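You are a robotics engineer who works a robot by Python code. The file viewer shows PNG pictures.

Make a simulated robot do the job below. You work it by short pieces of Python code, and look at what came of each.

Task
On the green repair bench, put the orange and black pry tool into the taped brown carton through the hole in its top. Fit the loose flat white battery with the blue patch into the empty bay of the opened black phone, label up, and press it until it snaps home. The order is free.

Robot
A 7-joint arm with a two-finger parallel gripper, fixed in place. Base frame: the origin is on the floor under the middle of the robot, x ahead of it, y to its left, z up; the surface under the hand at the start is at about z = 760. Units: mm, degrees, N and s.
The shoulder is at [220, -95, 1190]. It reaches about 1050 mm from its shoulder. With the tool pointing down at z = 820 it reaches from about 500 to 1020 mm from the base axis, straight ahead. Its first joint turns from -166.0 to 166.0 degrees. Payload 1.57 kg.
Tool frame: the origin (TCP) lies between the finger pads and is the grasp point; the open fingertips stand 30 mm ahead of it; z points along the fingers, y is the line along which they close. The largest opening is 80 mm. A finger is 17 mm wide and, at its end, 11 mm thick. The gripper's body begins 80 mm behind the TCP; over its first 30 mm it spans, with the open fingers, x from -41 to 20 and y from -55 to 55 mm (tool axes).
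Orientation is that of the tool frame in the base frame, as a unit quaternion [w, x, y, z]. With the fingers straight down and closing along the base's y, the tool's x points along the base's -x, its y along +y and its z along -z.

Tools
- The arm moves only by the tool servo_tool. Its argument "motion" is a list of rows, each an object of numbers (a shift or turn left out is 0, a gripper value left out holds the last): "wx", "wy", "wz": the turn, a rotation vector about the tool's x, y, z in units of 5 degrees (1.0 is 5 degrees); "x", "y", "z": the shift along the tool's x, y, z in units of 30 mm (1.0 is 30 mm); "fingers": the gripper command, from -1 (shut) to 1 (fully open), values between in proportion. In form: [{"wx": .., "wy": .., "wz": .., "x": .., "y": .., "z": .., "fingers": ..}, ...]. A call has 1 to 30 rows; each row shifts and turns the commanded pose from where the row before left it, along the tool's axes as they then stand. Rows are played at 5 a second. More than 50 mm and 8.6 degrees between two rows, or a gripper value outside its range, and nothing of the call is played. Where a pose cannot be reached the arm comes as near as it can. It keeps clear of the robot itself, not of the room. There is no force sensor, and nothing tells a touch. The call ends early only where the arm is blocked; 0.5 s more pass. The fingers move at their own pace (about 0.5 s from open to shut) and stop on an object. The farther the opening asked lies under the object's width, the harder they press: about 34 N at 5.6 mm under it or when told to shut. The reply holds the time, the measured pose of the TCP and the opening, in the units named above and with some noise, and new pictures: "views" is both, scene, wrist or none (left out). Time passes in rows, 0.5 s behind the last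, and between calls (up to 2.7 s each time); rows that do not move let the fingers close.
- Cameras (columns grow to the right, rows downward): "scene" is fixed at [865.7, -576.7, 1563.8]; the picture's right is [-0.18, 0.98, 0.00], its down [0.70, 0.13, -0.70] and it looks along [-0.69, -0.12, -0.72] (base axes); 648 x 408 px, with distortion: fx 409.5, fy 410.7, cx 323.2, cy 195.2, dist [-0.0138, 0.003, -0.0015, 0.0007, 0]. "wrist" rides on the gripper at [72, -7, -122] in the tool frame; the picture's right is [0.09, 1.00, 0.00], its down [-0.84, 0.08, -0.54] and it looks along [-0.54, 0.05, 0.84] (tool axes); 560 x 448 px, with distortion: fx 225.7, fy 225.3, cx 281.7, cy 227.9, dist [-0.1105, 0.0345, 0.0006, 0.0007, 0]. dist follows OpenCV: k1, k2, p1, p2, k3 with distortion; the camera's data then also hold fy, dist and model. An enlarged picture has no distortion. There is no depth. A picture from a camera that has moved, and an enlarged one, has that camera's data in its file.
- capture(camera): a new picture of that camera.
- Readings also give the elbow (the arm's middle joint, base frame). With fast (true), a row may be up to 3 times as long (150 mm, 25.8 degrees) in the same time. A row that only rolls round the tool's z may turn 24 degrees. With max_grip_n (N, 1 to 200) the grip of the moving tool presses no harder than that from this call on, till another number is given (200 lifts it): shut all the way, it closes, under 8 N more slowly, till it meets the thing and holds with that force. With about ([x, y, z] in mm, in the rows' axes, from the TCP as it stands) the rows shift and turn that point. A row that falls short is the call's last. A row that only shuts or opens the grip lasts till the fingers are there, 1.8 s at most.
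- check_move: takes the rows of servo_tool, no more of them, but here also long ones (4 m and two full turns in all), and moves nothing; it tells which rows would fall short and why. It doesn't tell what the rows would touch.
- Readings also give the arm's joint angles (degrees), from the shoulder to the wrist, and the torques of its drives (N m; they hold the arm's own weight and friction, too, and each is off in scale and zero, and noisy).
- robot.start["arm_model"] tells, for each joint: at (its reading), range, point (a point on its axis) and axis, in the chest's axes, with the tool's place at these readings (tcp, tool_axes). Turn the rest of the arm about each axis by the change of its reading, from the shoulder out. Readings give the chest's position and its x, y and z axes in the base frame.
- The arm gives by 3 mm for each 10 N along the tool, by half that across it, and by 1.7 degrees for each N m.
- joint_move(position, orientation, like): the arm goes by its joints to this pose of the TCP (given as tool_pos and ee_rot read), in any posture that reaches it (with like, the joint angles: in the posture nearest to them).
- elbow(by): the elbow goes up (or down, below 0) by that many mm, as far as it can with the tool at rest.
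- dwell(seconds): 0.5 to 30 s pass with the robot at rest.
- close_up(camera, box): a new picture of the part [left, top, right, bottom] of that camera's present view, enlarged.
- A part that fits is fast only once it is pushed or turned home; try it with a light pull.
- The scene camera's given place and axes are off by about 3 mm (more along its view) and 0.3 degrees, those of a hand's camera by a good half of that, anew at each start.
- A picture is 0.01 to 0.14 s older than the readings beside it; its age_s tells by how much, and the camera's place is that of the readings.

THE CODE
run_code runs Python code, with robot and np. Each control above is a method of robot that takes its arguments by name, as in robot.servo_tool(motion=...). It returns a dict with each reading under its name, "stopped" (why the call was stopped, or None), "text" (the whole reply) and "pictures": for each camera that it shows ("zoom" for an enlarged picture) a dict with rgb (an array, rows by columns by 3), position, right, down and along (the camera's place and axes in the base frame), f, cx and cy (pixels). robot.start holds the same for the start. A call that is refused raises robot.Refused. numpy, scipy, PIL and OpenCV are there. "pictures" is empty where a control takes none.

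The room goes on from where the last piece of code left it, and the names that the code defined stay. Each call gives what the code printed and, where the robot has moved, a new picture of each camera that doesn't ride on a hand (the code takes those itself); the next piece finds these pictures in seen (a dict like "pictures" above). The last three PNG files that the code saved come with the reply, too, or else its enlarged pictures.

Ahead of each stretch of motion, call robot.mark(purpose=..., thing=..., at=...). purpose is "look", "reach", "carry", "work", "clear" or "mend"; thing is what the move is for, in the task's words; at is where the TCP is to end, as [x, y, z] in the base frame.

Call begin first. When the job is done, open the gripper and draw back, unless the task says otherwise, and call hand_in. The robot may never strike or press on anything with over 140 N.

Request:
begin()

```text
The code runs in /workdir/runs/start0.
clock: 0.0
tool_pos: [184.9, -567.5, 1110.9]
ee_rot: [0.0, 0.0, 1.0, 0.001]
finger_gap: 80.2
joint angles: [89.8, 18.7, -5.3, 117.9, -10.8, 50.6, -109.9]
joint torques: [-0.86, -28.1, -0.84, -7.18, 0.1, 0.07, -0.16]
elbow: [217.7, -275.4, 1591.2]
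chest position: [221.0, -1.0, 1190.3]
chest axes: [[1.0, 0.0, -0.0006], [0.0, 1.0, 0.0015], [0.0006, -0.0015, 1.0]]
at 0 s; pictures: scene
```

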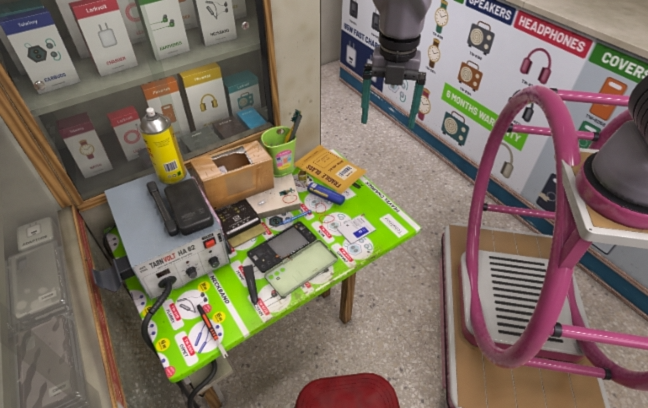

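```python
print(robot.start.keys())
print(robot.start['text'])
print(robot.start['arm_model'])
for k,v in robot.start['pictures'].items():
    print(k,{a:b for a,b in v.items() if a!='rgb'})
from PIL import Image
def save(p,name):
    Image.fromarray(p['rgb']).save(name)
r=robot.close_up(camera='scene',box=[100,100,430,400])
print({a:b for a,b in r['pictures']['zoom'].items() if a!='rgb'}, r['pictures']['zoom']['rgb'].shape)
Z0=r['pictures']['zoom'];save(Z0,'z0.png')
r=robot.close_up(camera='scene',box=[230,190,390,310]);Z1=r['pictures']['zoom'];save(Z1,'z1.png')
r=robot.close_up(camera='scene',box=[140,270,280,380]);Z2=r['pictures']['zoom'];save(Z2,'z2.png')
```

```text
dict_keys(['stopped', 'text', 'clock', 'tool_pos', 'ee_rot', 'finger_gap', 'joint angles', 'joint torques', 'elbow', 'chest position', 'chest axes', 'pictures', 'arm_model'])
clock: 0.0
tool_pos: [184.9, -567.5, 1110.9]
ee_rot: [0.0, 0.0, 1.0, 0.001]
finger_gap: 80.2
joint angles: [89.8, 18.7, -5.3, 117.9, -10.8, 50.6, -109.9]
joint torques: [-0.86, -28.1, -0.84, -7.18, 0.1, 0.07, -0.16]
elbow: [217.7, -275.4, 1591.2]
chest position: [221.0, -1.0, 1190.3]
chest axes: [[1.0, 0.0, -0.0006], [0.0, 1.0, 0.0015], [0.0006, -0.0015, 1.0]]
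{'at': [89.82, 18.73, -5.27, 117.9, -10.85, 50.61, -109.9], 'range': [[-164.0, 164.0], [-84.0, 118.0], [-147.0, 147.0], [2.0, 147.0], [-164.0, 164.0], [-164.0, 164.0], [-172.0, 172.0]], 'point': [[-0.6, -93.5, -149.3], [-0.7, -93.2, 0.7], [-0.6, -134.9, 124.3], [-4.1, -270.5, 399.6], [-15.4, -384.3, 338.2], [-36.0, -563.7, 148.2], [-36.0, -563.8, 78.2]], 'axis': [[0.0006, -0.0015, -1.0], [1.0, 0.0031, 0.0006], [0.0005, -0.3197, 0.9475], [0.9961, -0.0838, -0.0288], [-0.0785, -0.6845, -0.7247], [0.8145, -0.2957, -0.4991], [0.0006, -0.002, -1.0]], 'slides': [False, False, False, False, False, False, False], 'tcp': [-35.9, -564.1, -76.8], 'tool_axes': [[-1.0, -0.0001, -0.0006], [-0.0001, 1.0, -0.002], [0.0006, -0.002, -1.0]]}
scene {'position': array([ 865.7, -576.7, 1563.8]), 'right': array([-0.1764,  0.9843,  0.    ]), 'down': array([ 0.7043,  0.1262, -0.6986]), 'along': array([-0.6876, -0.1232, -0.7155]), 'f': 409.5, 'cx': 323.2, 'cy': 195.2, 'fy': 410.7, 'dist': array([-0.0138,  0.003 , -0.0015,  0.0007,  0.    ]), 'model': 'radial', 'age_s': 0.021}
wrist {'position': array([ 112. , -574.4, 1230.4]), 'right': array([-9.250e-02,  9.957e-01,  1.000e-04]), 'down': array([0.8382, 0.0777, 0.5398]), 'along': array([ 0.5374,  0.0501, -0.8419]), 'f': 225.7, 'cx': 281.7, 'cy': 227.9, 'fy': 225.3, 'dist': array([-0.1105,  0.0345,  0.0006,  0.0007,  0.    ]), 'model': 'radial', 'age_s': 0.023}
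{'position': array([ 865.7, -576.7, 1563.8]), 'right': array([-0.1764,  0.9843,  0.    ]), 'down': array([ 0.7043,  0.1262, -0.6986]), 'along': array([-0.6876, -0.1232, -0.7155]), 'f': 557.6, 'cx': 404.3, 'cy': 129.4, 'age_s': 0.021} (411, 648, 3)
at 0 s; pictures: z0.png, z1.png, z2.png
```

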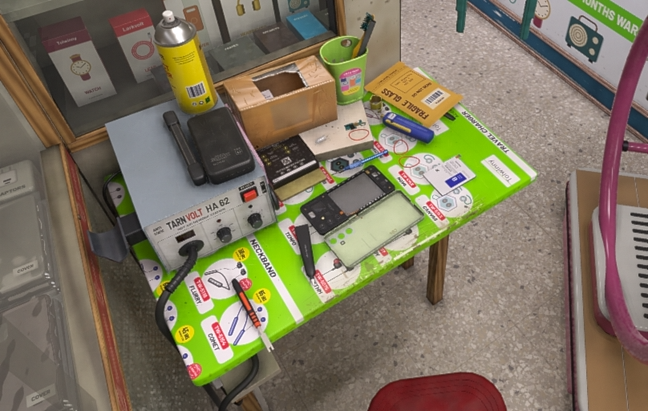

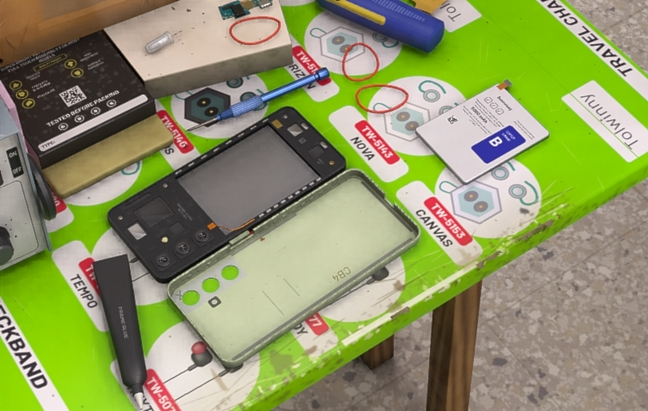

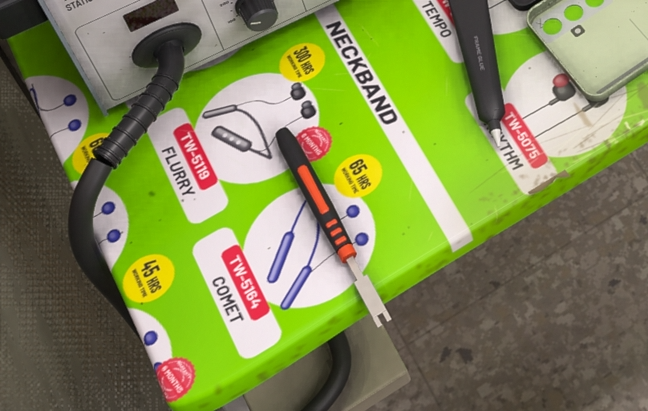

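```python
r=robot.close_up(camera='scene',box=[185,125,300,205]);Z3=r['pictures']['zoom'];save(Z3,'z3.png')
r=robot.close_up(camera='scene',box=[240,210,340,280]);Z4=r['pictures']['zoom'];save(Z4,'z4.png')
r=robot.close_up(camera='scene',box=[320,200,400,255]);Z5=r['pictures']['zoom'];save(Z5,'z5.png')
```

```text
at 0 s; pictures: z3.png, z4.png, z5.png
```

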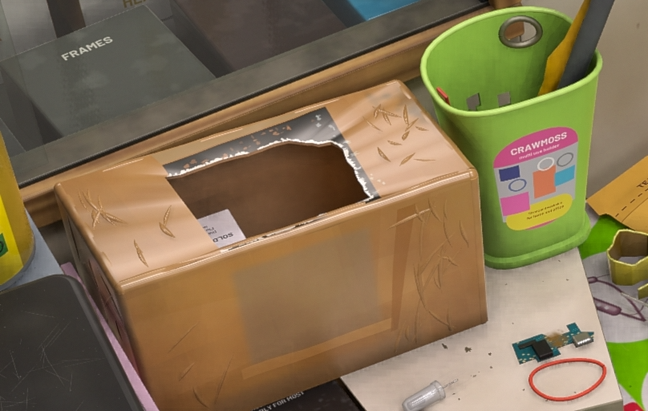

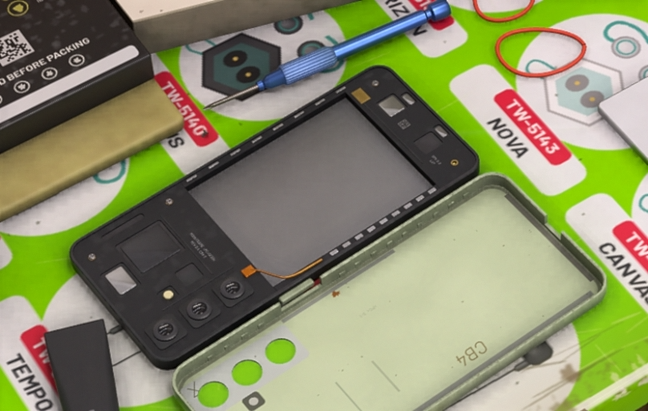

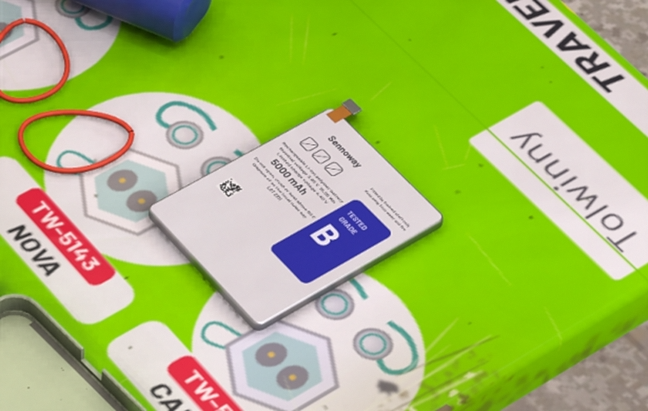

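```python
r=robot.capture(camera='wrist');W0=r['pictures']['wrist'];save(W0,'w0.png')
print({a:b for a,b in W0.items() if a!='rgb'})
r=robot.capture(camera='scene');S0=r['pictures']['scene']
Image.fromarray(S0['rgb']).resize((1296,816),Image.LANCZOS).save('s0.png')
```

```text
{'position': array([ 112. , -574.4, 1230.4]), 'right': array([-9.250e-02,  9.957e-01,  1.000e-04]), 'down': array([0.8382, 0.0777, 0.5398]), 'along': array([ 0.5374,  0.0501, -0.8419]), 'f': 225.7, 'cx': 281.7, 'cy': 227.9, 'fy': 225.3, 'dist': array([-0.1105,  0.0345,  0.0006,  0.0007,  0.    ]), 'model': 'radial', 'age_s': 0.023}
at 0 s; pictures: w0.png, s0.png
```

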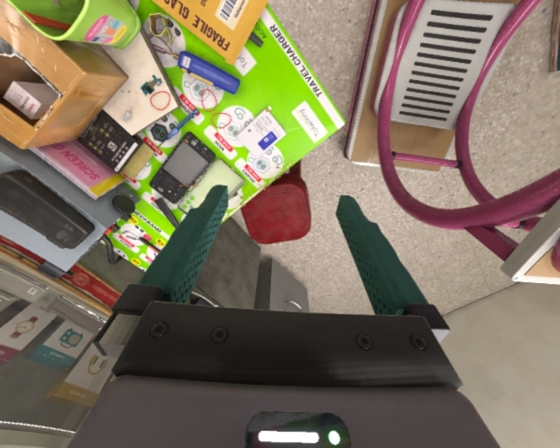

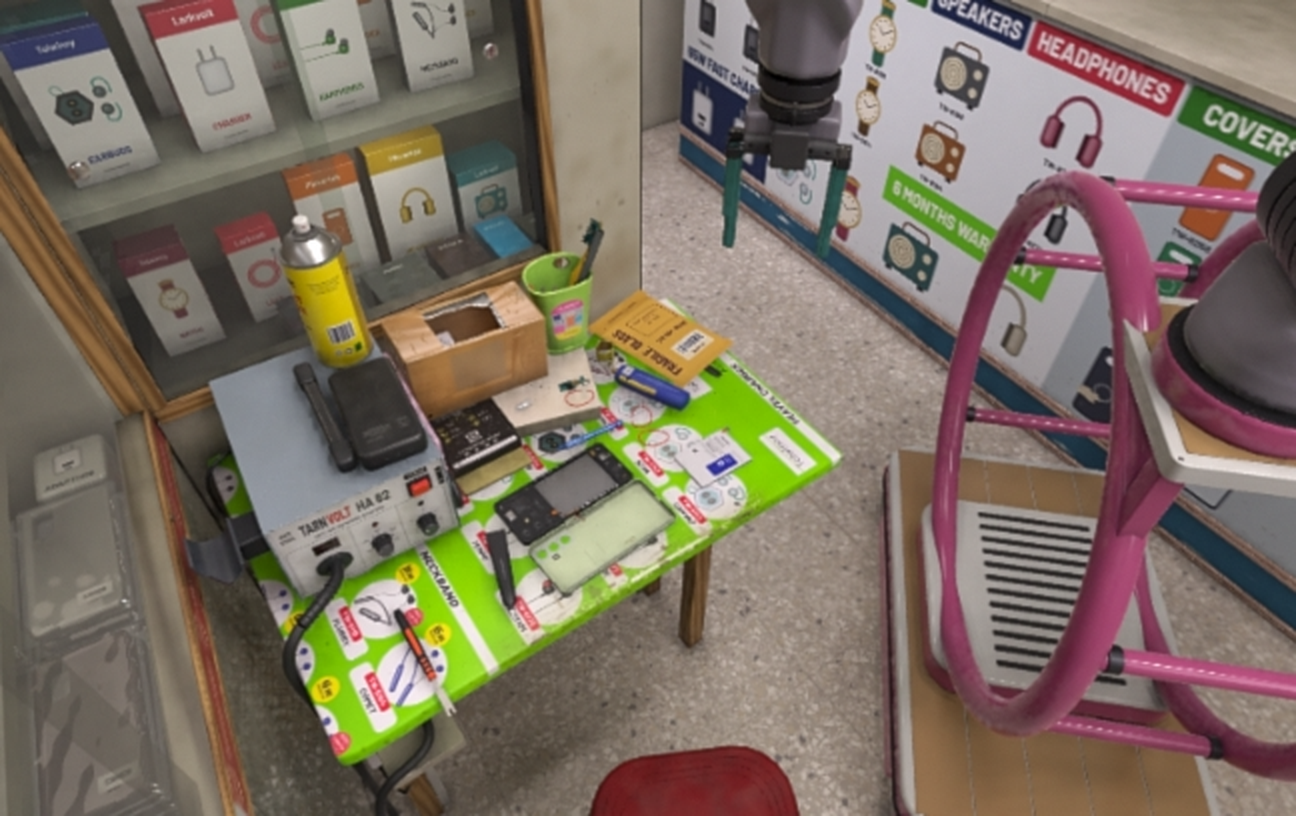

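```python
import cv2
from scipy.spatial.transform import Rotation as Rot
np.set_printoptions(precision=2,suppress=True,linewidth=150)
def ray(p,u,v):
    if 'dist' in p and p.get('dist') is not None:
        K=np.array([[p['f'],0,p['cx']],[0,p.get('fy',p['f']),p['cy']],[0,0,1]])
        x,y=cv2.undistortPointsIter(np.array([[[u,v]]],float),K,np.array(p['dist']),None,None,(3,100,1e-9))[0,0]
    else:
        x=(u-p['cx'])/p['f'];y=(v-p['cy'])/p.get('fy',p['f'])
    d=p['right']*x+p['down']*y+p['along']
    return np.array(p['position']),d/np.linalg.norm(d)
def onz(p,u,v,z):
    o,d=ray(p,u,v);return o+d*(z-o[2])/d[2]
def proj(p,X):
    X=np.atleast_2d(np.array(X,float))-p['position']
    c=np.stack([X@p['right'],X@p['down'],X@p['along']],1)
    K=np.array([[p['f'],0,p['cx']],[0,p.get('fy',p['f']),p['cy']],[0,0,1]])
    d=np.array(p['dist']) if p.get('dist') is not None else np.zeros(5)
    return cv2.projectPoints(c,np.zeros(3),np.zeros(3),K,d)[0][:,0]
def tri(*obs):
    A=np.zeros((3,3));b=np.zeros(3);rs=[]
    for p,u,v in obs:
        o,d=ray(p,u,v);M=np.eye(3)-np.outer(d,d);A+=M;b+=M@o;rs.append((o,M))
    X=np.linalg.solve(A,b)
    return X,[round(float(np.linalg.norm(M@(X-o))),2) for o,M in rs]
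def zoom(cam,box,name=None):
    p=robot.close_up(camera=cam,box=[int(b) for b in box])['pictures']['zoom']
    if name: save(p,name)
    return p
WZ1=zoom('wrist',[215,90,315,170],'wz1.png')
WZ2=zoom('wrist',[135,120,245,215],'wz2.png')
WZ3=zoom('wrist',[0,0,170,160],'wz3.png')
print(WZ1['rgb'].shape,WZ1['f'],WZ2['f'],WZ3['f'])
```

```text
(445, 560, 3) 1159.5 979.0 557.0
at 0 s; pictures: wz1.png, wz2.png, wz3.png
```

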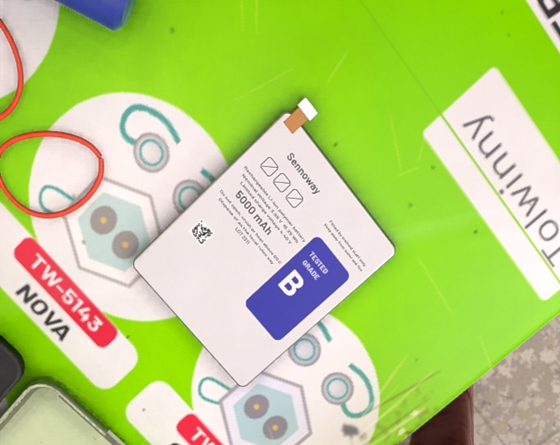

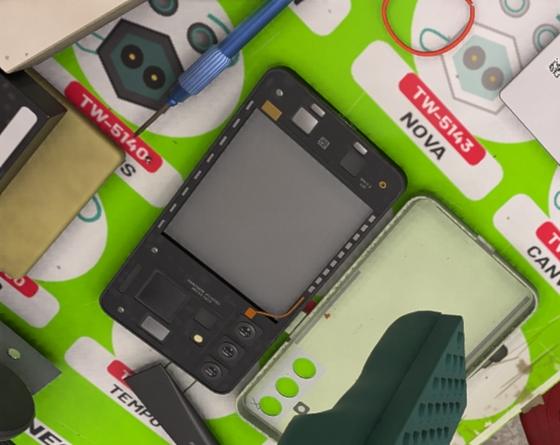

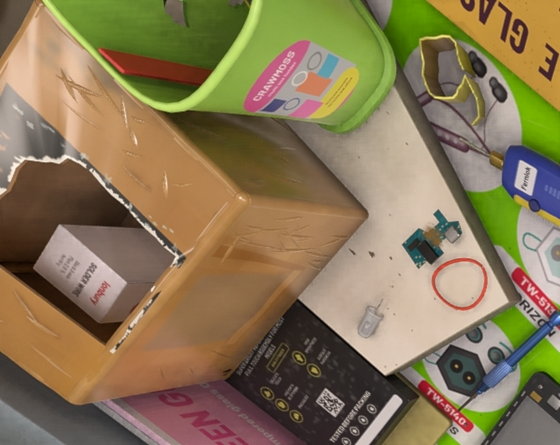

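```python
B=[((150,207),(133,262)),((331,109),(284,114)),((442,218),(397,246)),((256,324),(242,388))]
Bs=[]
for a,b in B:
    X,e=tri((Z5,*a),(WZ1,*b));print('bat',X,e);Bs.append(X)
Bs=np.array(Bs);print([np.linalg.norm(Bs[i]-Bs[(i+1)%4]) for i in range(4)])
print('QR',tri((Z5,231,187),(WZ1,202,233)))
print('earbud print',tri((Z5,184,135),(WZ1,150,151)))
print('earbud print',tri((Z5,372,343),(WZ1,338,387)))
print('hex print',tri((Z5,267,355),(WZ1,236,404)))
P=[((187,189),(162,232)),((346,95),(257,107)),((437,190),(374,210)),((277,283),(277,327))]
Ps=[]
for a,b in P:
    X,e=tri((Z4,*a),(WZ2,*b));print('bay',X,e);Ps.append(X)
Ps=np.array(Ps);print([np.linalg.norm(Ps[i]-Ps[(i+1)%4]) for i in range(4)])
print('screws',tri((Z4,454,162),(WZ2,383,185)),tri((Z4,168,295),(WZ2,198,339)),tri((Z4,169,202),(WZ2,155,250)),tri((Z4,92,257),(WZ2,121,309)))
print('carton corner',tri((Z3,476,172),(WZ3,243,197)),tri((Z3,124,287),(WZ3,75,403)),tri((Z3,487,321),(WZ3,368,213)))
print('hole',tri((Z3,379,197),(WZ3,186,259)),tri((Z3,222,250),(WZ3,108,352)),tri((Z3,340,146),(WZ3,68,159)))
```

```text
bat [ 202.65 -658.54  761.57] [2.02, 2.02]
bat [ 148.01 -603.55  762.42] [1.5, 1.5]
bat [ 188.15 -559.97  760.01] [2.53, 2.53]
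bat [ 246.08 -616.2   762.25] [2.42, 2.42]
[np.float64(77.5234764627615), np.float64(59.299831258405035), np.float64(80.77041384813505), np.float64(60.65681029301145)]
QR (array([ 189.86, -632.54,  762.72]), [2.06, 2.06])
earbud print (array([ 164.73, -652.38,  757.22]), [1.96, 1.96])
earbud print (array([ 243.42, -577.97,  757.73]), [2.42, 2.42])
hex print (array([ 254.14, -615.03,  757.63]), [1.36, 1.36])
bay [ 280.49 -821.2   762.99] [1.88, 1.88]
bay [ 218.37 -767.24  762.57] [1.98, 1.98]
bay [ 260.88 -718.64  761.33] [1.59, 1.59]
bay [ 323.12 -771.14  767.28] [2.03, 2.03]
[np.float64(82.28146190990196), np.float64(64.58277706122323), np.float64(81.64657650229785), np.float64(65.89659649406272)]
screws (array([ 247.64, -713.23,  764.47]), [2.33, 2.33]) (array([ 334.79, -813.51,  764.49]), [2.08, 2.08]) (array([ 289.41, -826.07,  764.19]), [2.16, 2.16]) (array([ 322.01, -849.32,  764.11]), [2.09, 2.09])
carton corner (array([ 109.03, -843.55,  884.3 ]), [1.19, 1.19]) (array([ 219.43, -982.64,  885.75]), [1.44, 1.44]) (array([ 109.35, -846.58,  780.36]), [1.66, 1.66])
hole (array([ 138.46, -883.51,  886.28]), [2.02, 2.02]) (array([ 188.47, -945.91,  887.37]), [1.13, 1.13]) (array([ 102.18, -916.79,  886.39]), [0.76, 0.76])
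at 0 s; pictures: none, as the robot has not moved
```

```python
Z6=zoom('scene',[255,215,320,262],'z6.png')
Z7=zoom('scene',[165,295,255,365],'z7.png')
WZ4=zoom('wrist',[150,130,220,200],'wz4.png')
print(Z6['f'],Z7['f'],WZ4['f'])
```

```text
3575.8 2376.7 1330.2
at 0 s; pictures: z6.png, z7.png, wz4.png
```

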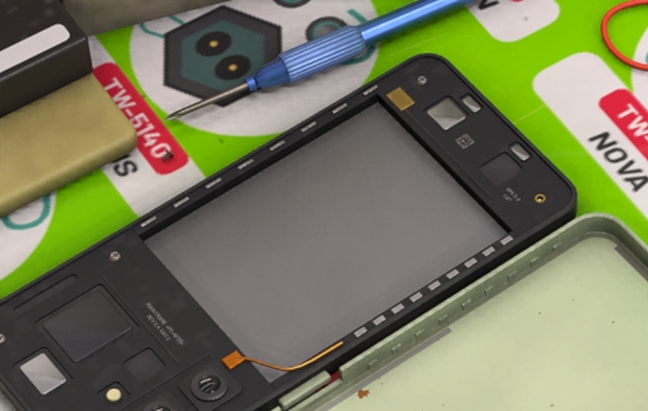

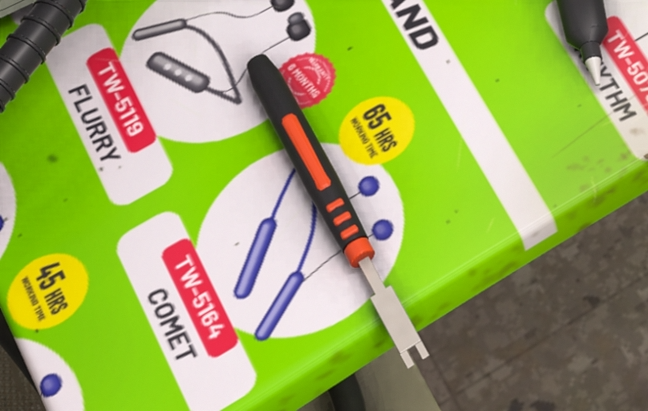

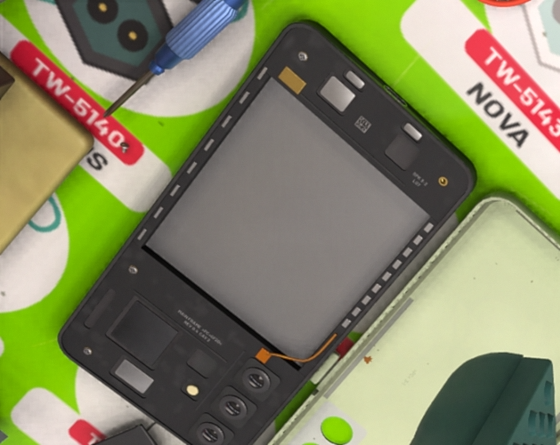

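```python
WZ5=zoom('wrist',[95,195,185,275],'wz5.png')
Z8=zoom('scene',[340,55,450,135],'z8.png')
WZ6=zoom('wrist',[180,160,390,260],'wz6.png')
```

```text
at 0 s; pictures: wz5.png, z8.png, wz6.png
```

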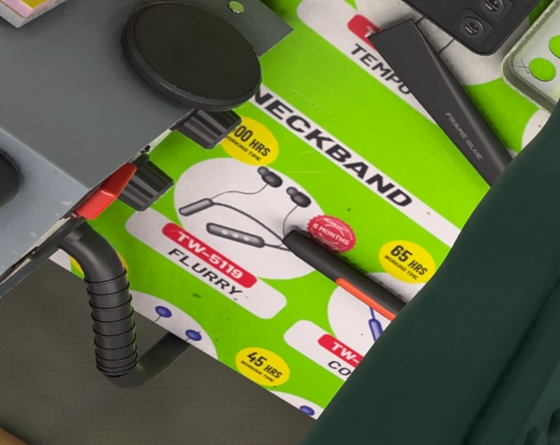

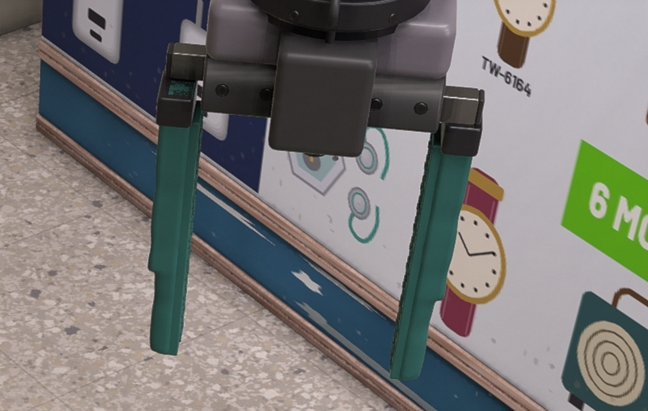

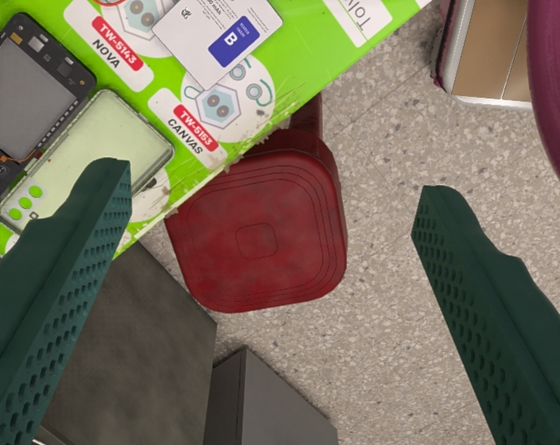

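```python
print('65',tri((Z7,377,131),(WZ5,409,262)),'45',tri((Z7,47,291),(WZ5,262,366)),'seal',tri((Z7,308,79),(WZ5,333,234)))
zt=758
for n,uv,z in [('butt',(256,56),zt+6),('collar',(362,260),zt+5),('tip',(417,362),zt+4)]:
    print(n,onz(Z7,*uv,z))
print('butt tri',tri((Z7,256,58),(WZ5,287,237)),'stripe',tri((Z7,289,116),(WZ5,338,280)))
print('width',np.linalg.norm(onz(Z7,283,147,zt+6)-onz(Z7,311,130,zt+6)))
zc=886
for uv in [(55,183),(400,80),(476,172),(124,287)]: print('carton',onz(Z3,*uv,zc))
for uv in [(167,178),(222,250),(379,197),(360,172),(342,146),(300,142),(270,143),(250,155),(200,170)]: print('hole',onz(Z3,*uv,zc))
for uv in [(5,195),(22,160),(68,159),(120,200),(186,259),(108,352),(0,270)]: print('holeW',onz(WZ3,*uv,zc))
print('table corners',[onz(S0,u/2,v/2,zt) for u,v in [(843,456),(345,760),(665,298),(210,460)]])
print('spray top',onz(S0,300/2,216/2,1080), 'spray base',onz(S0,345/2,350/2,880))
print('station top corners',[onz(S0,u/2,v/2,880) for u,v in [(210,382),(268,535),(442,447)]], onz(S0,300/2,597/2,760),onz(S0,457/2,520/2,760))
print('cup',tri((Z3,520,32),(WZ3,60,-40)), onz(Z3,535,255,780))
print('solder box',onz(WZ3,60,225,830),onz(WZ3,60,225,800),onz(Z3,229,209,830),onz(Z3,229,209,850), tri((Z3,229,209),(WZ3,60,225)))
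# fingertip check in scene
tp=np.array(robot.start['tool_pos'])
for s in (-1,1):
    print(proj(Z8,tp+[8.5,s*40,-30]),proj(Z8,tp+[0,s*45.5,-30]),proj(WZ6,tp+[-8.5,s*40,-30]),proj(WZ6,tp+[8.5,s*40,-30]))
```

```text
65 (array([ 490.16, -867.68,  758.31]), [2.63, 2.63]) 45 (array([ 568.02, -959.81,  758.32]), [2.47, 2.47]) seal (array([ 475.19, -900.35,  759.39]), [2.22, 2.22])
butt [ 470.98 -923.42  764.  ]
collar [ 538.88 -856.67  763.  ]
tip [ 569.49 -825.77  762.  ]
butt tri (array([ 474.03, -919.19,  766.11]), [2.82, 2.82]) stripe (array([ 495.49, -897.41,  769.81]), [2.22, 2.22])
width 11.057607366325623
carton [  154.28 -1045.22   886.  ]
carton [  46.13 -901.92  886.  ]
carton [ 109.83 -844.06  886.  ]
carton [ 218.3  -984.03  886.  ]
hole [ 141.03 -992.49  886.  ]
hole [ 186.01 -947.84  886.  ]
hole [ 136.24 -885.69  886.  ]
hole [ 119.93 -900.4   886.  ]
hole [ 102.37 -915.24  886.  ]
hole [ 103.09 -936.9   886.  ]
hole [ 106.49 -951.44  886.  ]
hole [ 117.13 -958.18  886.  ]
hole [ 132.42 -978.64  886.  ]
holeW [ 119.4  -957.32  886.  ]
holeW [ 104.36 -940.41  886.  ]
holeW [ 101.92 -918.19  886.  ]
holeW [ 116.23 -901.92  886.  ]
holeW [ 138.93 -881.16  886.  ]
holeW [ 188.94 -945.8   886.  ]
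holeW [ 153.01 -980.44  886.  ]
table corners [array([ 162.05, -447.88,  758.  ]), array([ 629.19, -912.97,  758.  ]), array([-109.45, -722.25,  758.  ]), array([  311.89, -1241.49,   758.  ])]
spray top [  215.08 -1061.13  1080.  ] spray base [  206.11 -1071.1    880.  ]
station top corners [array([  286.64, -1205.33,   880.  ]), array([  473.88, -1031.16,   880.  ]), array([ 333.16, -899.49,  880.  ])] [  474.37 -1035.82   760.  ] [ 344.79 -899.13  760.  ]
cup (array([  46.11, -837.71,  929.91]), [4.81, 4.81]) [  53.33 -835.83  780.  ]
solder box [ 132.58 -996.64  830.  ] [  134.12 -1028.27   800.  ] [  99.01 -985.83  830.  ] [ 119.9  -974.68  850.  ] (array([ 130.7 , -968.18,  858.91]), [1.46, 1.46])
[[183.51 355.83]] [[171.61 341.53]] [[128.34 163.66]] [[130.65 218.87]]
[[393.11 377.87]] [[408.34 366.25]] [[416.57 188.52]] [[403.52 241.13]]
at 0 s; pictures: none, as the robot has not moved
```

```python
def ortho(p,c,yaw,z,w,h,s=6,name=None,grid=10):
    # top view on plane z, centre c, image right = direction yaw(deg), s px/mm
    a=np.radians(yaw);ex=np.array([np.cos(a),np.sin(a),0]);ey=np.array([np.sin(a),-np.cos(a),0])
    W,H=int(w*s),int(h*s)
    uu,vv=np.meshgrid((np.arange(W)-W/2)/s,(np.arange(H)-H/2)/s)
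    X=np.array([c[0],c[1],z])+uu[...,None]*ex+vv[...,None]*ey-p['position']
    x=X@p['right']/(X@p['along']);y=X@p['down']/(X@p['along'])
    if p.get('dist') is not None:
        k1,k2,p1,p2,k3=p['dist'];r2=x*x+y*y;g=1+k1*r2+k2*r2**2+k3*r2**3
        x,y=x*g+2*p1*x*y+p2*(r2+2*x*x),y*g+p1*(r2+2*y*y)+2*p2*x*y
    im=cv2.remap(p['rgb'],(x*p['f']+p['cx']).astype('f4'),(y*p.get('fy',p['f'])+p['cy']).astype('f4'),cv2.INTER_CUBIC)
    out=im.copy()
    if grid:
        for g in range(-int(w/2/grid)*grid,int(w/2)+1,grid):
            u=int(W/2+g*s);cv2.line(out,(u,0),(u,8),(255,0,0),1);cv2.putText(out,str(g),(u-8,20),0,.35,(255,0,0),1)
        for g in range(-int(h/2/grid)*grid,int(h/2)+1,grid):
            v=int(H/2+g*s);cv2.line(out,(0,v),(8,v),(255,0,0),1);cv2.putText(out,str(g),(10,v+4),0,.35,(255,0,0),1)
    if name: Image.fromarray(out).save(name)
    return im
def Rq(q): return Rot.from_quat([q[1],q[2],q[3],q[0]])
R0=Rot.from_matrix(np.array([[-1,0,0],[0,1,0],[0,0,-1.]]))
def Ryaw(d): return Rot.from_euler('z',d,degrees=True)*R0
print(np.array([onz(WZ1,*b,762.5) for a,b in B]))
ortho(WZ1,(196,-609),45,762.5,130,130,6,'o1.png');ortho(WZ4,(270,-770),49,764.3,130,170,6,'o2.png');ortho(Z4,(270,-770),49,764.3,130,170,6,'o3.png');
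```

```text
[[ 202.54 -656.33  762.5 ]
 [ 148.03 -602.05  762.5 ]
 [ 187.71 -557.53  762.5 ]
 [ 246.03 -613.76  762.5 ]]
at 0 s; pictures: o1.png, o2.png, o3.png
```

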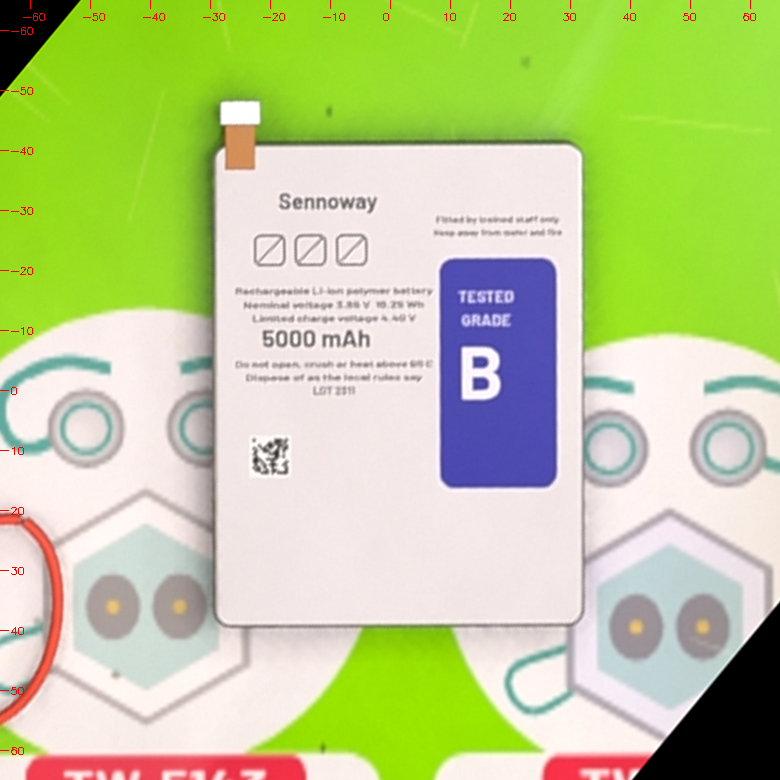

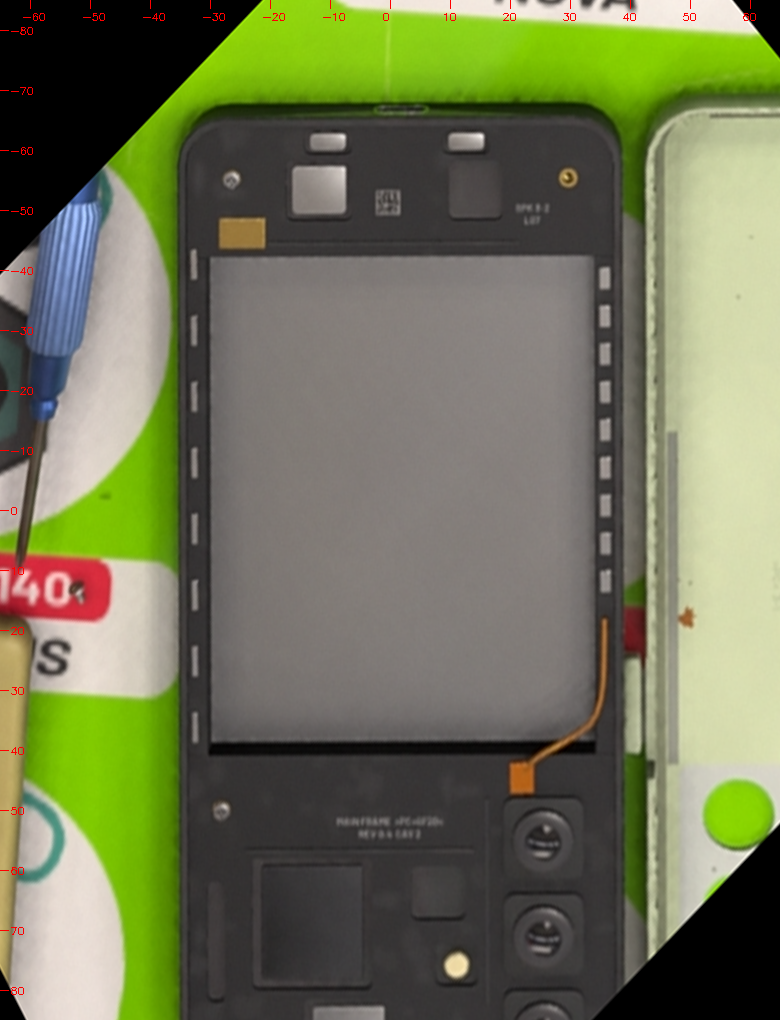

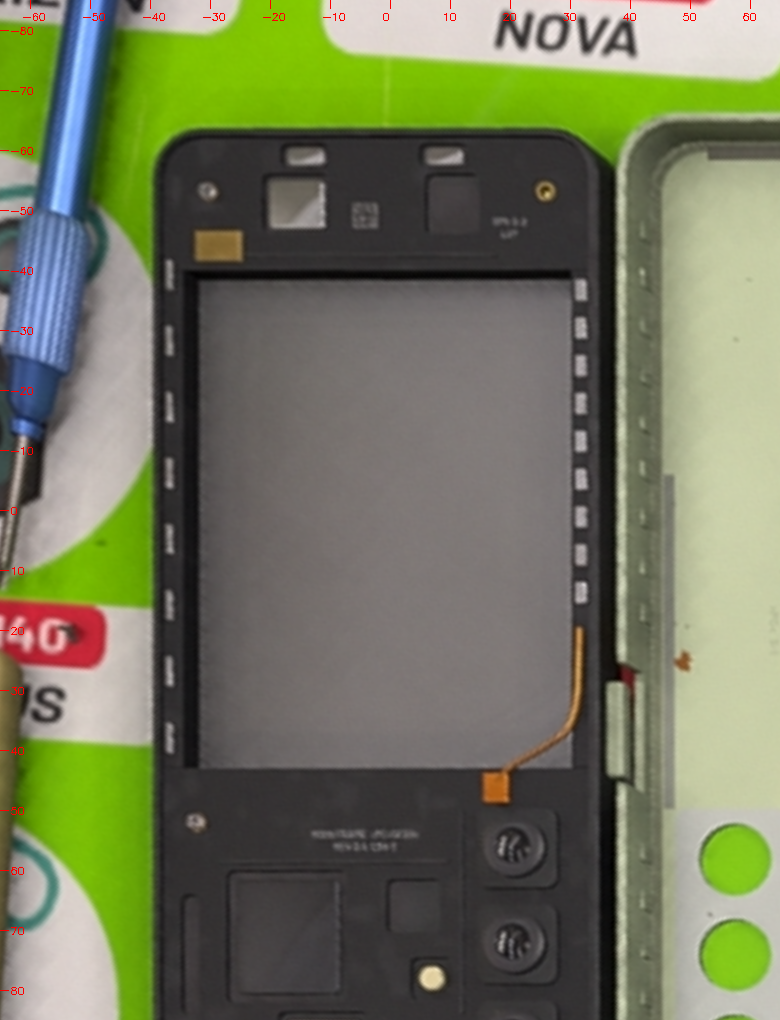

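```python
from scipy.spatial.transform import Slerp
from scipy.ndimage import gaussian_filter1d
ST={'p':np.array(robot.start['tool_pos'],float),'R':Rq(robot.start['ee_rot']),'g':80.}
LOG=[]
def plan(wps,v=36,w=6.5,blend=25,ramp=3,about=None):
    # wps: list of (pos,Rot,gap); smooth path from the commanded pose
    ps=[ST['p']]+[np.array(a[0],float) for a in wps];Rs=[ST['R']]+[a[1] for a in wps];gs=[ST['g']]
    for a in wps: gs.append(gs[-1] if len(a)<3 or a[2] is None else a[2])
    c=[0]
    for i in range(len(wps)):
        c.append(c[-1]+max(np.linalg.norm(ps[i+1]-ps[i])/v,np.degrees((Rs[i].inv()*Rs[i+1]).magnitude())/w,1e-3))
    N=600;t=np.linspace(0,c[-1],N)
    P=np.stack([np.interp(t,c,[p[k] for p in ps]) for k in range(3)],1);G=np.interp(t,c,gs)
    Q=Slerp(c,Rot.concatenate(Rs))(t).as_quat()
    for i in range(1,N):
        if Q[i]@Q[i-1]<0:Q[i]*=-1
    if len(wps)>1 and blend:
        sg=blend/v/2/(t[1]-t[0]);m=min(N-1,int(4*sg)+1)
        def sm(A):
            E=np.concatenate([2*A[0]-A[m:0:-1],A,2*A[-1]-A[-2:-m-2:-1]]);return gaussian_filter1d(E,sg,axis=0)[m:-m]
        P=sm(P);Q=sm(Q)
    n=1
    while True:
        k=np.arange(n);sp=np.minimum(1,np.minimum((k+1)/(ramp+0.),(n-k)/(ramp+0.)))
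        if sp.sum()>=c[-1]:break
        n+=1
    s=np.cumsum(sp)/sp.sum()*c[-1]
    out=[]
    for si in s:
        out.append((np.array([np.interp(si,t,P[:,k]) for k in range(3)]),Rot.from_quat([np.interp(si,t,Q[:,k]) for k in range(4)]),float(np.interp(si,t,G))))
    out[-1]=(ps[-1],Rs[-1],gs[-1])
    return out
def torows(poses):
    p,R=ST['p'],ST['R'];rows=[]
    for q,S,g in poses:
        d=R.inv().apply(q-p)/30;w=np.degrees((R.inv()*S).as_rotvec())/5
        rows.append(dict(x=float(d[0]),y=float(d[1]),z=float(d[2]),wx=float(w[0]),wy=float(w[1]),wz=float(w[2]),fingers=float(np.clip(g/40-1,-1,1))))
        p,R=q,S
    return rows
def report(r):
    p=np.array(r['tool_pos']);R=Rq(r['ee_rot'])
    print('t',r['clock'],'pos',p,'err',p-ST['p'],'roterr',np.degrees((R*ST['R'].inv()).as_rotvec()),'gap',r['finger_gap'],'stopped',r['stopped'])
    print('  q',r['joint angles'],'tq',r['joint torques'])
def play(poses,**kw):
    rows=torows(poses);assert len(rows)<=30,len(rows)
    r=robot.servo_tool(motion=rows,**kw)
    ST['p'],ST['R'],ST['g']=poses[-1];LOG.append(r);report(r);return r
def check(poses):
    r=robot.check_move(motion=torows(poses));print(len(poses),r['text'])
tgt=np.array([196.3,-607.2,845])
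ps=plan([(tgt,Ryaw(-45),74)])
check(ps)
robot.mark(purpose='reach',thing='flat white battery with the blue patch',at=[196.3,-607.2,790])
r=play(ps,views='wrist');W1=r['pictures']['wrist'];save(W1,'w1.png')
print({a:b for a,b in W1.items() if a!='rgb'})
```

```text
10 every row is in reach
t 3.3 pos [ 196.8 -609.1  845.7] err [ 0.5 -1.9  0.7] roterr [-0.3  -0.12  0.08] gap 74.2 stopped None
  q [86.7, 51.4, -7.6, 112.6, 16.2, 19.6, -71.7] tq [-1.05, -41.12, -1.71, -3.59, 0.02, 0.14, -0.13]
{'position': array([ 140.3, -562. ,  965.5]), 'right': array([ 0.64,  0.77, -0.  ]), 'down': array([ 0.65, -0.53,  0.55]), 'along': array([ 0.42, -0.35, -0.84]), 'f': 225.7, 'cx': 281.7, 'cy': 227.9, 'fy': 225.3, 'dist': array([-0.11,  0.03,  0.  ,  0.  ,  0.  ]), 'model': 'radial', 'age_s': 0.036}
at 3 s; pictures: scene, w1.png
```

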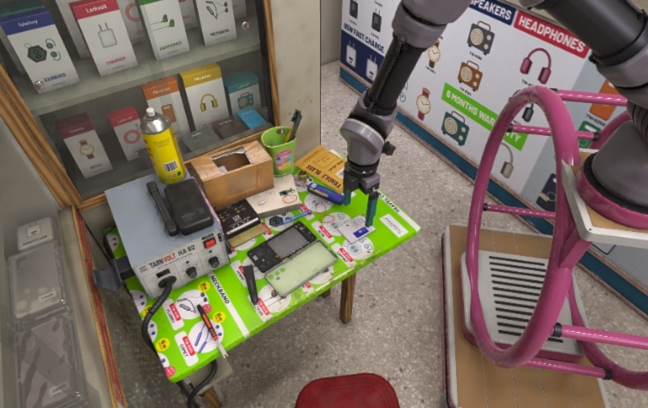

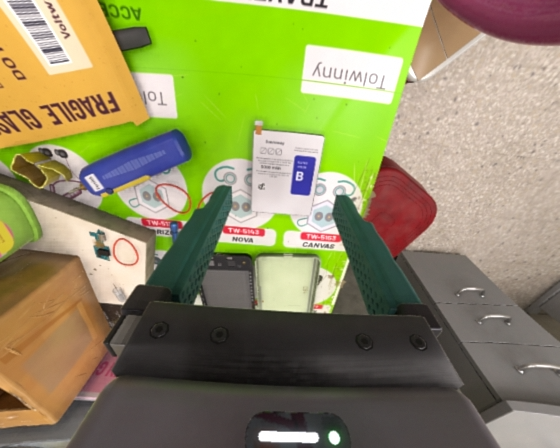

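```python
np.set_printoptions(precision=3,suppress=True,linewidth=150)
def zoomr(cam,box,name=None):
    r=robot.close_up(camera=cam,box=[int(b) for b in box]);p=r['pictures']['zoom']
    if name: save(p,name)
    return p,r
A1,r=zoomr('wrist',[215,110,365,230],'a1.png');print(r['text']);print(r.keys())
for i in range(4):
    r=robot.capture(camera='wrist');p=r['pictures']['wrist'];print(r.get('tool_pos'),r.get('ee_rot'),p['position'],p['along'],p['right'])
A2=zoom('wrist',[195,225,335,325],'a2.png')
SA=zoom('scene',[320,180,410,250],'sa.png')
```

```text
3.55 times; it has an f, cx and cy of its own
dict_keys(['stopped', 'text', '3.55 times; it has an f, cx and cy of its own', 'pictures'])
None None [ 140.3 -562.   965.5] [ 0.42  -0.35  -0.837] [ 0.637  0.771 -0.003]
None None [ 140.3 -562.   965.5] [ 0.42  -0.35  -0.837] [ 0.637  0.771 -0.003]
None None [ 140.3 -562.   965.5] [ 0.42  -0.35  -0.837] [ 0.637  0.771 -0.003]
None None [ 140.3 -562.   965.5] [ 0.42  -0.35  -0.837] [ 0.637  0.771 -0.003]
at 3 s; pictures: a1.png, a2.png, sa.png
```

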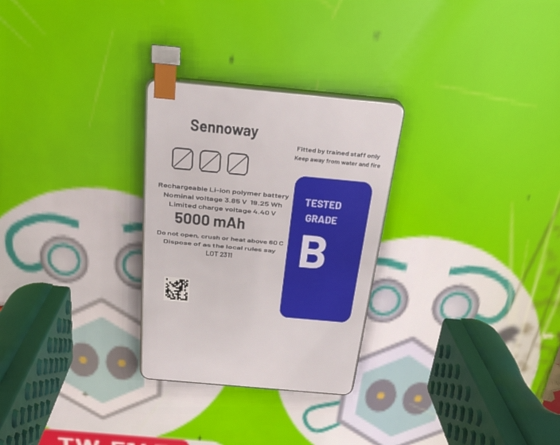

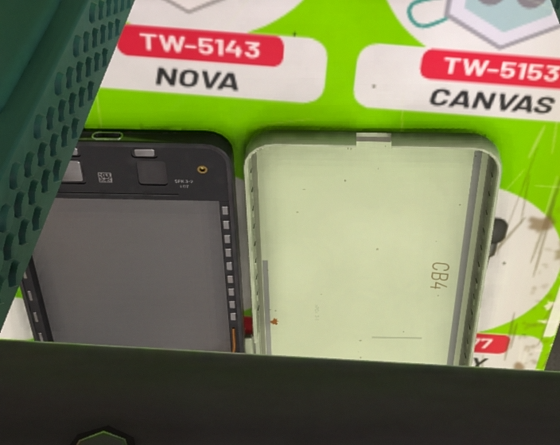

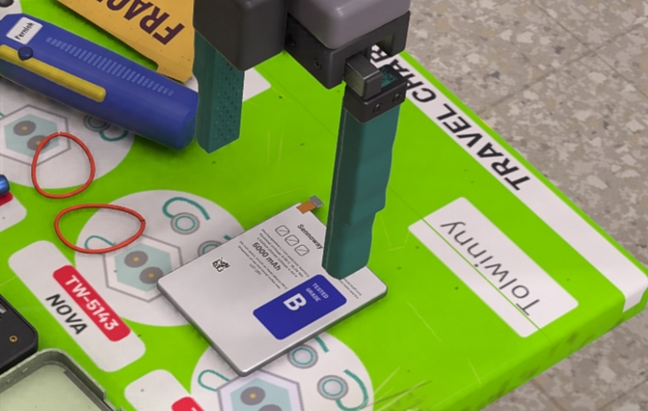

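```python
from scipy.optimize import least_squares
def o2w(c,yaw,z,w,h,s,u,v):
    a=np.radians(yaw);ex=np.array([np.cos(a),np.sin(a),0]);ey=np.array([np.sin(a),-np.cos(a),0])
    return np.array([c[0],c[1],z])+(u-int(w*s)/2)/s*ex+(v-int(h*s)/2)/s*ey
def patch(p,X,size,s=5,yaw=45):
    im=ortho(p,X[:2],yaw,X[2],size,size,s,grid=0)
    return cv2.GaussianBlur(im.astype('f4'),(0,0),1.0)
def match(pa,pb,X,size=12,search=8,s=5,Xb=None):
    Xb=X if Xb is None else Xb
    a=patch(pa,X,size,s);b=patch(pb,Xb,size+2*search,s)
    m=cv2.matchTemplate(b,a,cv2.TM_CCOEFF_NORMED);_,sc,_,(i,j)=cv2.minMaxLoc(m)
    if not(0<i<m.shape[1]-1 and 0<j<m.shape[0]-1): return None,0
    du=.5*(m[j,i-1]-m[j,i+1])/(m[j,i-1]-2*m[j,i]+m[j,i+1]);dv=.5*(m[j-1,i]-m[j+1,i])/(m[j-1,i]-2*m[j,i]+m[j+1,i])
    du=(i+du)/s-search;dv=(j+dv)/s-search
    Y=np.array(Xb)+du*np.array([.70711,.70711,0])+dv*np.array([.70711,-.70711,0])
    return proj(pb,Y)[0],sc
feats={'qr':((177,289),762.5),'B':((312,252),762.5),'icons':((210,161),762.5),'senn':((224,129),762.5),'ear1':((63,258),758),'ear2':((387,298),758),'ear3':((456,305),758),'hex1':((85,357),758),'hex2':((121,362),758),'hex3':((382,395),758),'hex4':((420,398),758),'hook':((325,412),758),'tab':((165,90),762.5)}
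OBS={}
for k,(uv,z) in feats.items():
    X=onz(A1,*uv,z);o=[(A1,*uv)]
    for q in (WZ1,Z5):
        m,sc=match(A1,q,X)
        if sc>.75:o.append((q,*m))
    OBS[k]=o
    print(k,len(o),tri(*o[:2]),tri(o[0],o[-1]))
ortho(A1,(196,-607),45,762.5,110,110,7,'o1.png');
```

```text
qr 3 (array([ 189.679, -629.356,  769.815]), [1.28, 1.28]) (array([ 192.012, -632.909,  764.2  ]), [2.02, 2.02])
B 3 (array([ 202.276, -595.126,  776.938]), [0.86, 0.86]) (array([ 206.825, -598.651,  764.6  ]), [1.99, 1.99])
icons 3 (array([ 170.197, -600.845,  771.84 ]), [1.36, 1.36]) (array([ 172.461, -603.973,  764.49 ]), [1.97, 1.97])
senn 3 (array([ 166.678, -593.46 ,  772.626]), [1.38, 1.38]) (array([ 168.98 , -596.439,  764.59 ]), [1.95, 1.95])
ear1 3 (array([ 165.8  , -649.174,  761.738]), [1.45, 1.45]) (array([ 167.038, -652.097,  759.65 ]), [2.0, 2.0])
ear2 2 (array([ 226.404, -588.253,  772.185]), [0.5, 0.5]) (array([ 226.404, -588.253,  772.185]), [0.5, 0.5])
ear3 1 (array([ 164.159, -565.138,  919.085]), [0.0]) (array([ 164.159, -565.138,  919.085]), [0.0, 0.0])
hex1 1 (array([ 101.466, -483.311, 1119.814]), [0.0]) (array([ 101.466, -483.311, 1119.814]), [0.0, 0.0])
hex2 2 (array([ 197.434, -658.595,  763.609]), [1.33, 1.33]) (array([ 197.434, -658.595,  763.609]), [1.33, 1.33])
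hex3 3 (array([ 251.523, -606.511,  768.656]), [0.59, 0.59]) (array([ 256.48 , -609.944,  760.296]), [2.04, 2.04])
hex4 1 (array([ 479.524, -665.094,  405.406]), [0.0]) (array([ 479.524, -665.094,  405.406]), [0.0, 0.0])
hook 3 (array([ 246.121, -622.768,  767.651]), [0.8, 0.8]) (array([ 250.522, -626.516,  760.201]), [2.04, 2.04])
tab 3 (array([ 152.43 , -599.348,  764.148]), [1.43, 1.43]) (array([ 153.554, -601.457,  764.387]), [1.95, 1.95])
at 3 s; pictures: o1.png
```

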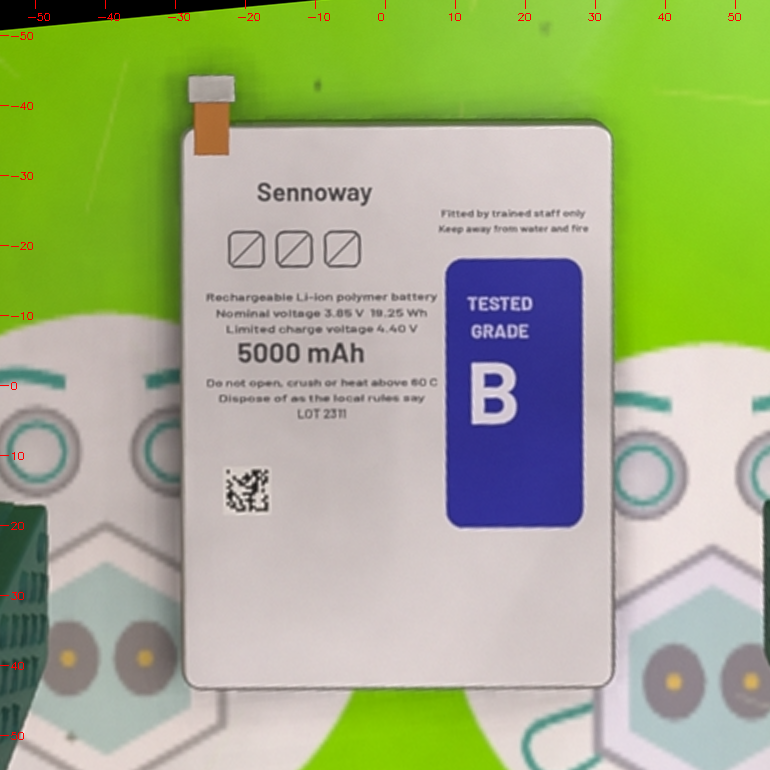

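```python
def pose(r): return np.array(r['tool_pos']),Rq(r['ee_rot'])
def over(p,pts,name,scale=2,col=(255,0,0)):
    im=cv2.resize(p['rgb'],None,fx=scale,fy=scale,interpolation=cv2.INTER_CUBIC)
    for u,v in proj(p,pts):
        cv2.drawMarker(im,(int(round((u+.5)*scale-.5)),int(round((v+.5)*scale-.5))),col,cv2.MARKER_CROSS,9,1)
    Image.fromarray(im).save(name)
def tips(r,g=None):
    p,R=pose(r);g=r['finger_gap'] if g is None else g
    return np.array([p+R.apply([x,s*(g/2+t),30]) for s in(-1,1) for x in(8.5,-8.5) for t in(0,11)])
r1=LOG[-1]
F1=zoom('wrist',[190,165,260,225]);F2=zoom('wrist',[315,175,385,235]);F3=zoom('scene',[332,190,387,235])
over(F1,tips(r1),'f1.png');over(F2,tips(r1),'f2.png');over(F3,tips(r1),'f3.png')
print(proj(F1,tips(r1))[:4]*2,proj(F2,tips(r1))[4:]*2,proj(F3,tips(r1))*2,F1['f'],F3['f'])
```

```text
[[658.242 314.842]
 [431.658 294.879]
 [667.623 622.467]
 [453.466 604.611]] [[308.136 299.239]
 [523.285 318.194]
 [237.813 593.627]
 [441.746 610.63 ]] [[508.189 256.221]
 [459.224 208.198]
 [409.09  308.126]
 [360.405 259.462]
 [854.863 596.228]
 [908.822 649.149]
 [753.895 652.784]
 [807.581 706.447]] 1623.2 3743.9
at 3 s; pictures: f1.png, f2.png, f3.png
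```

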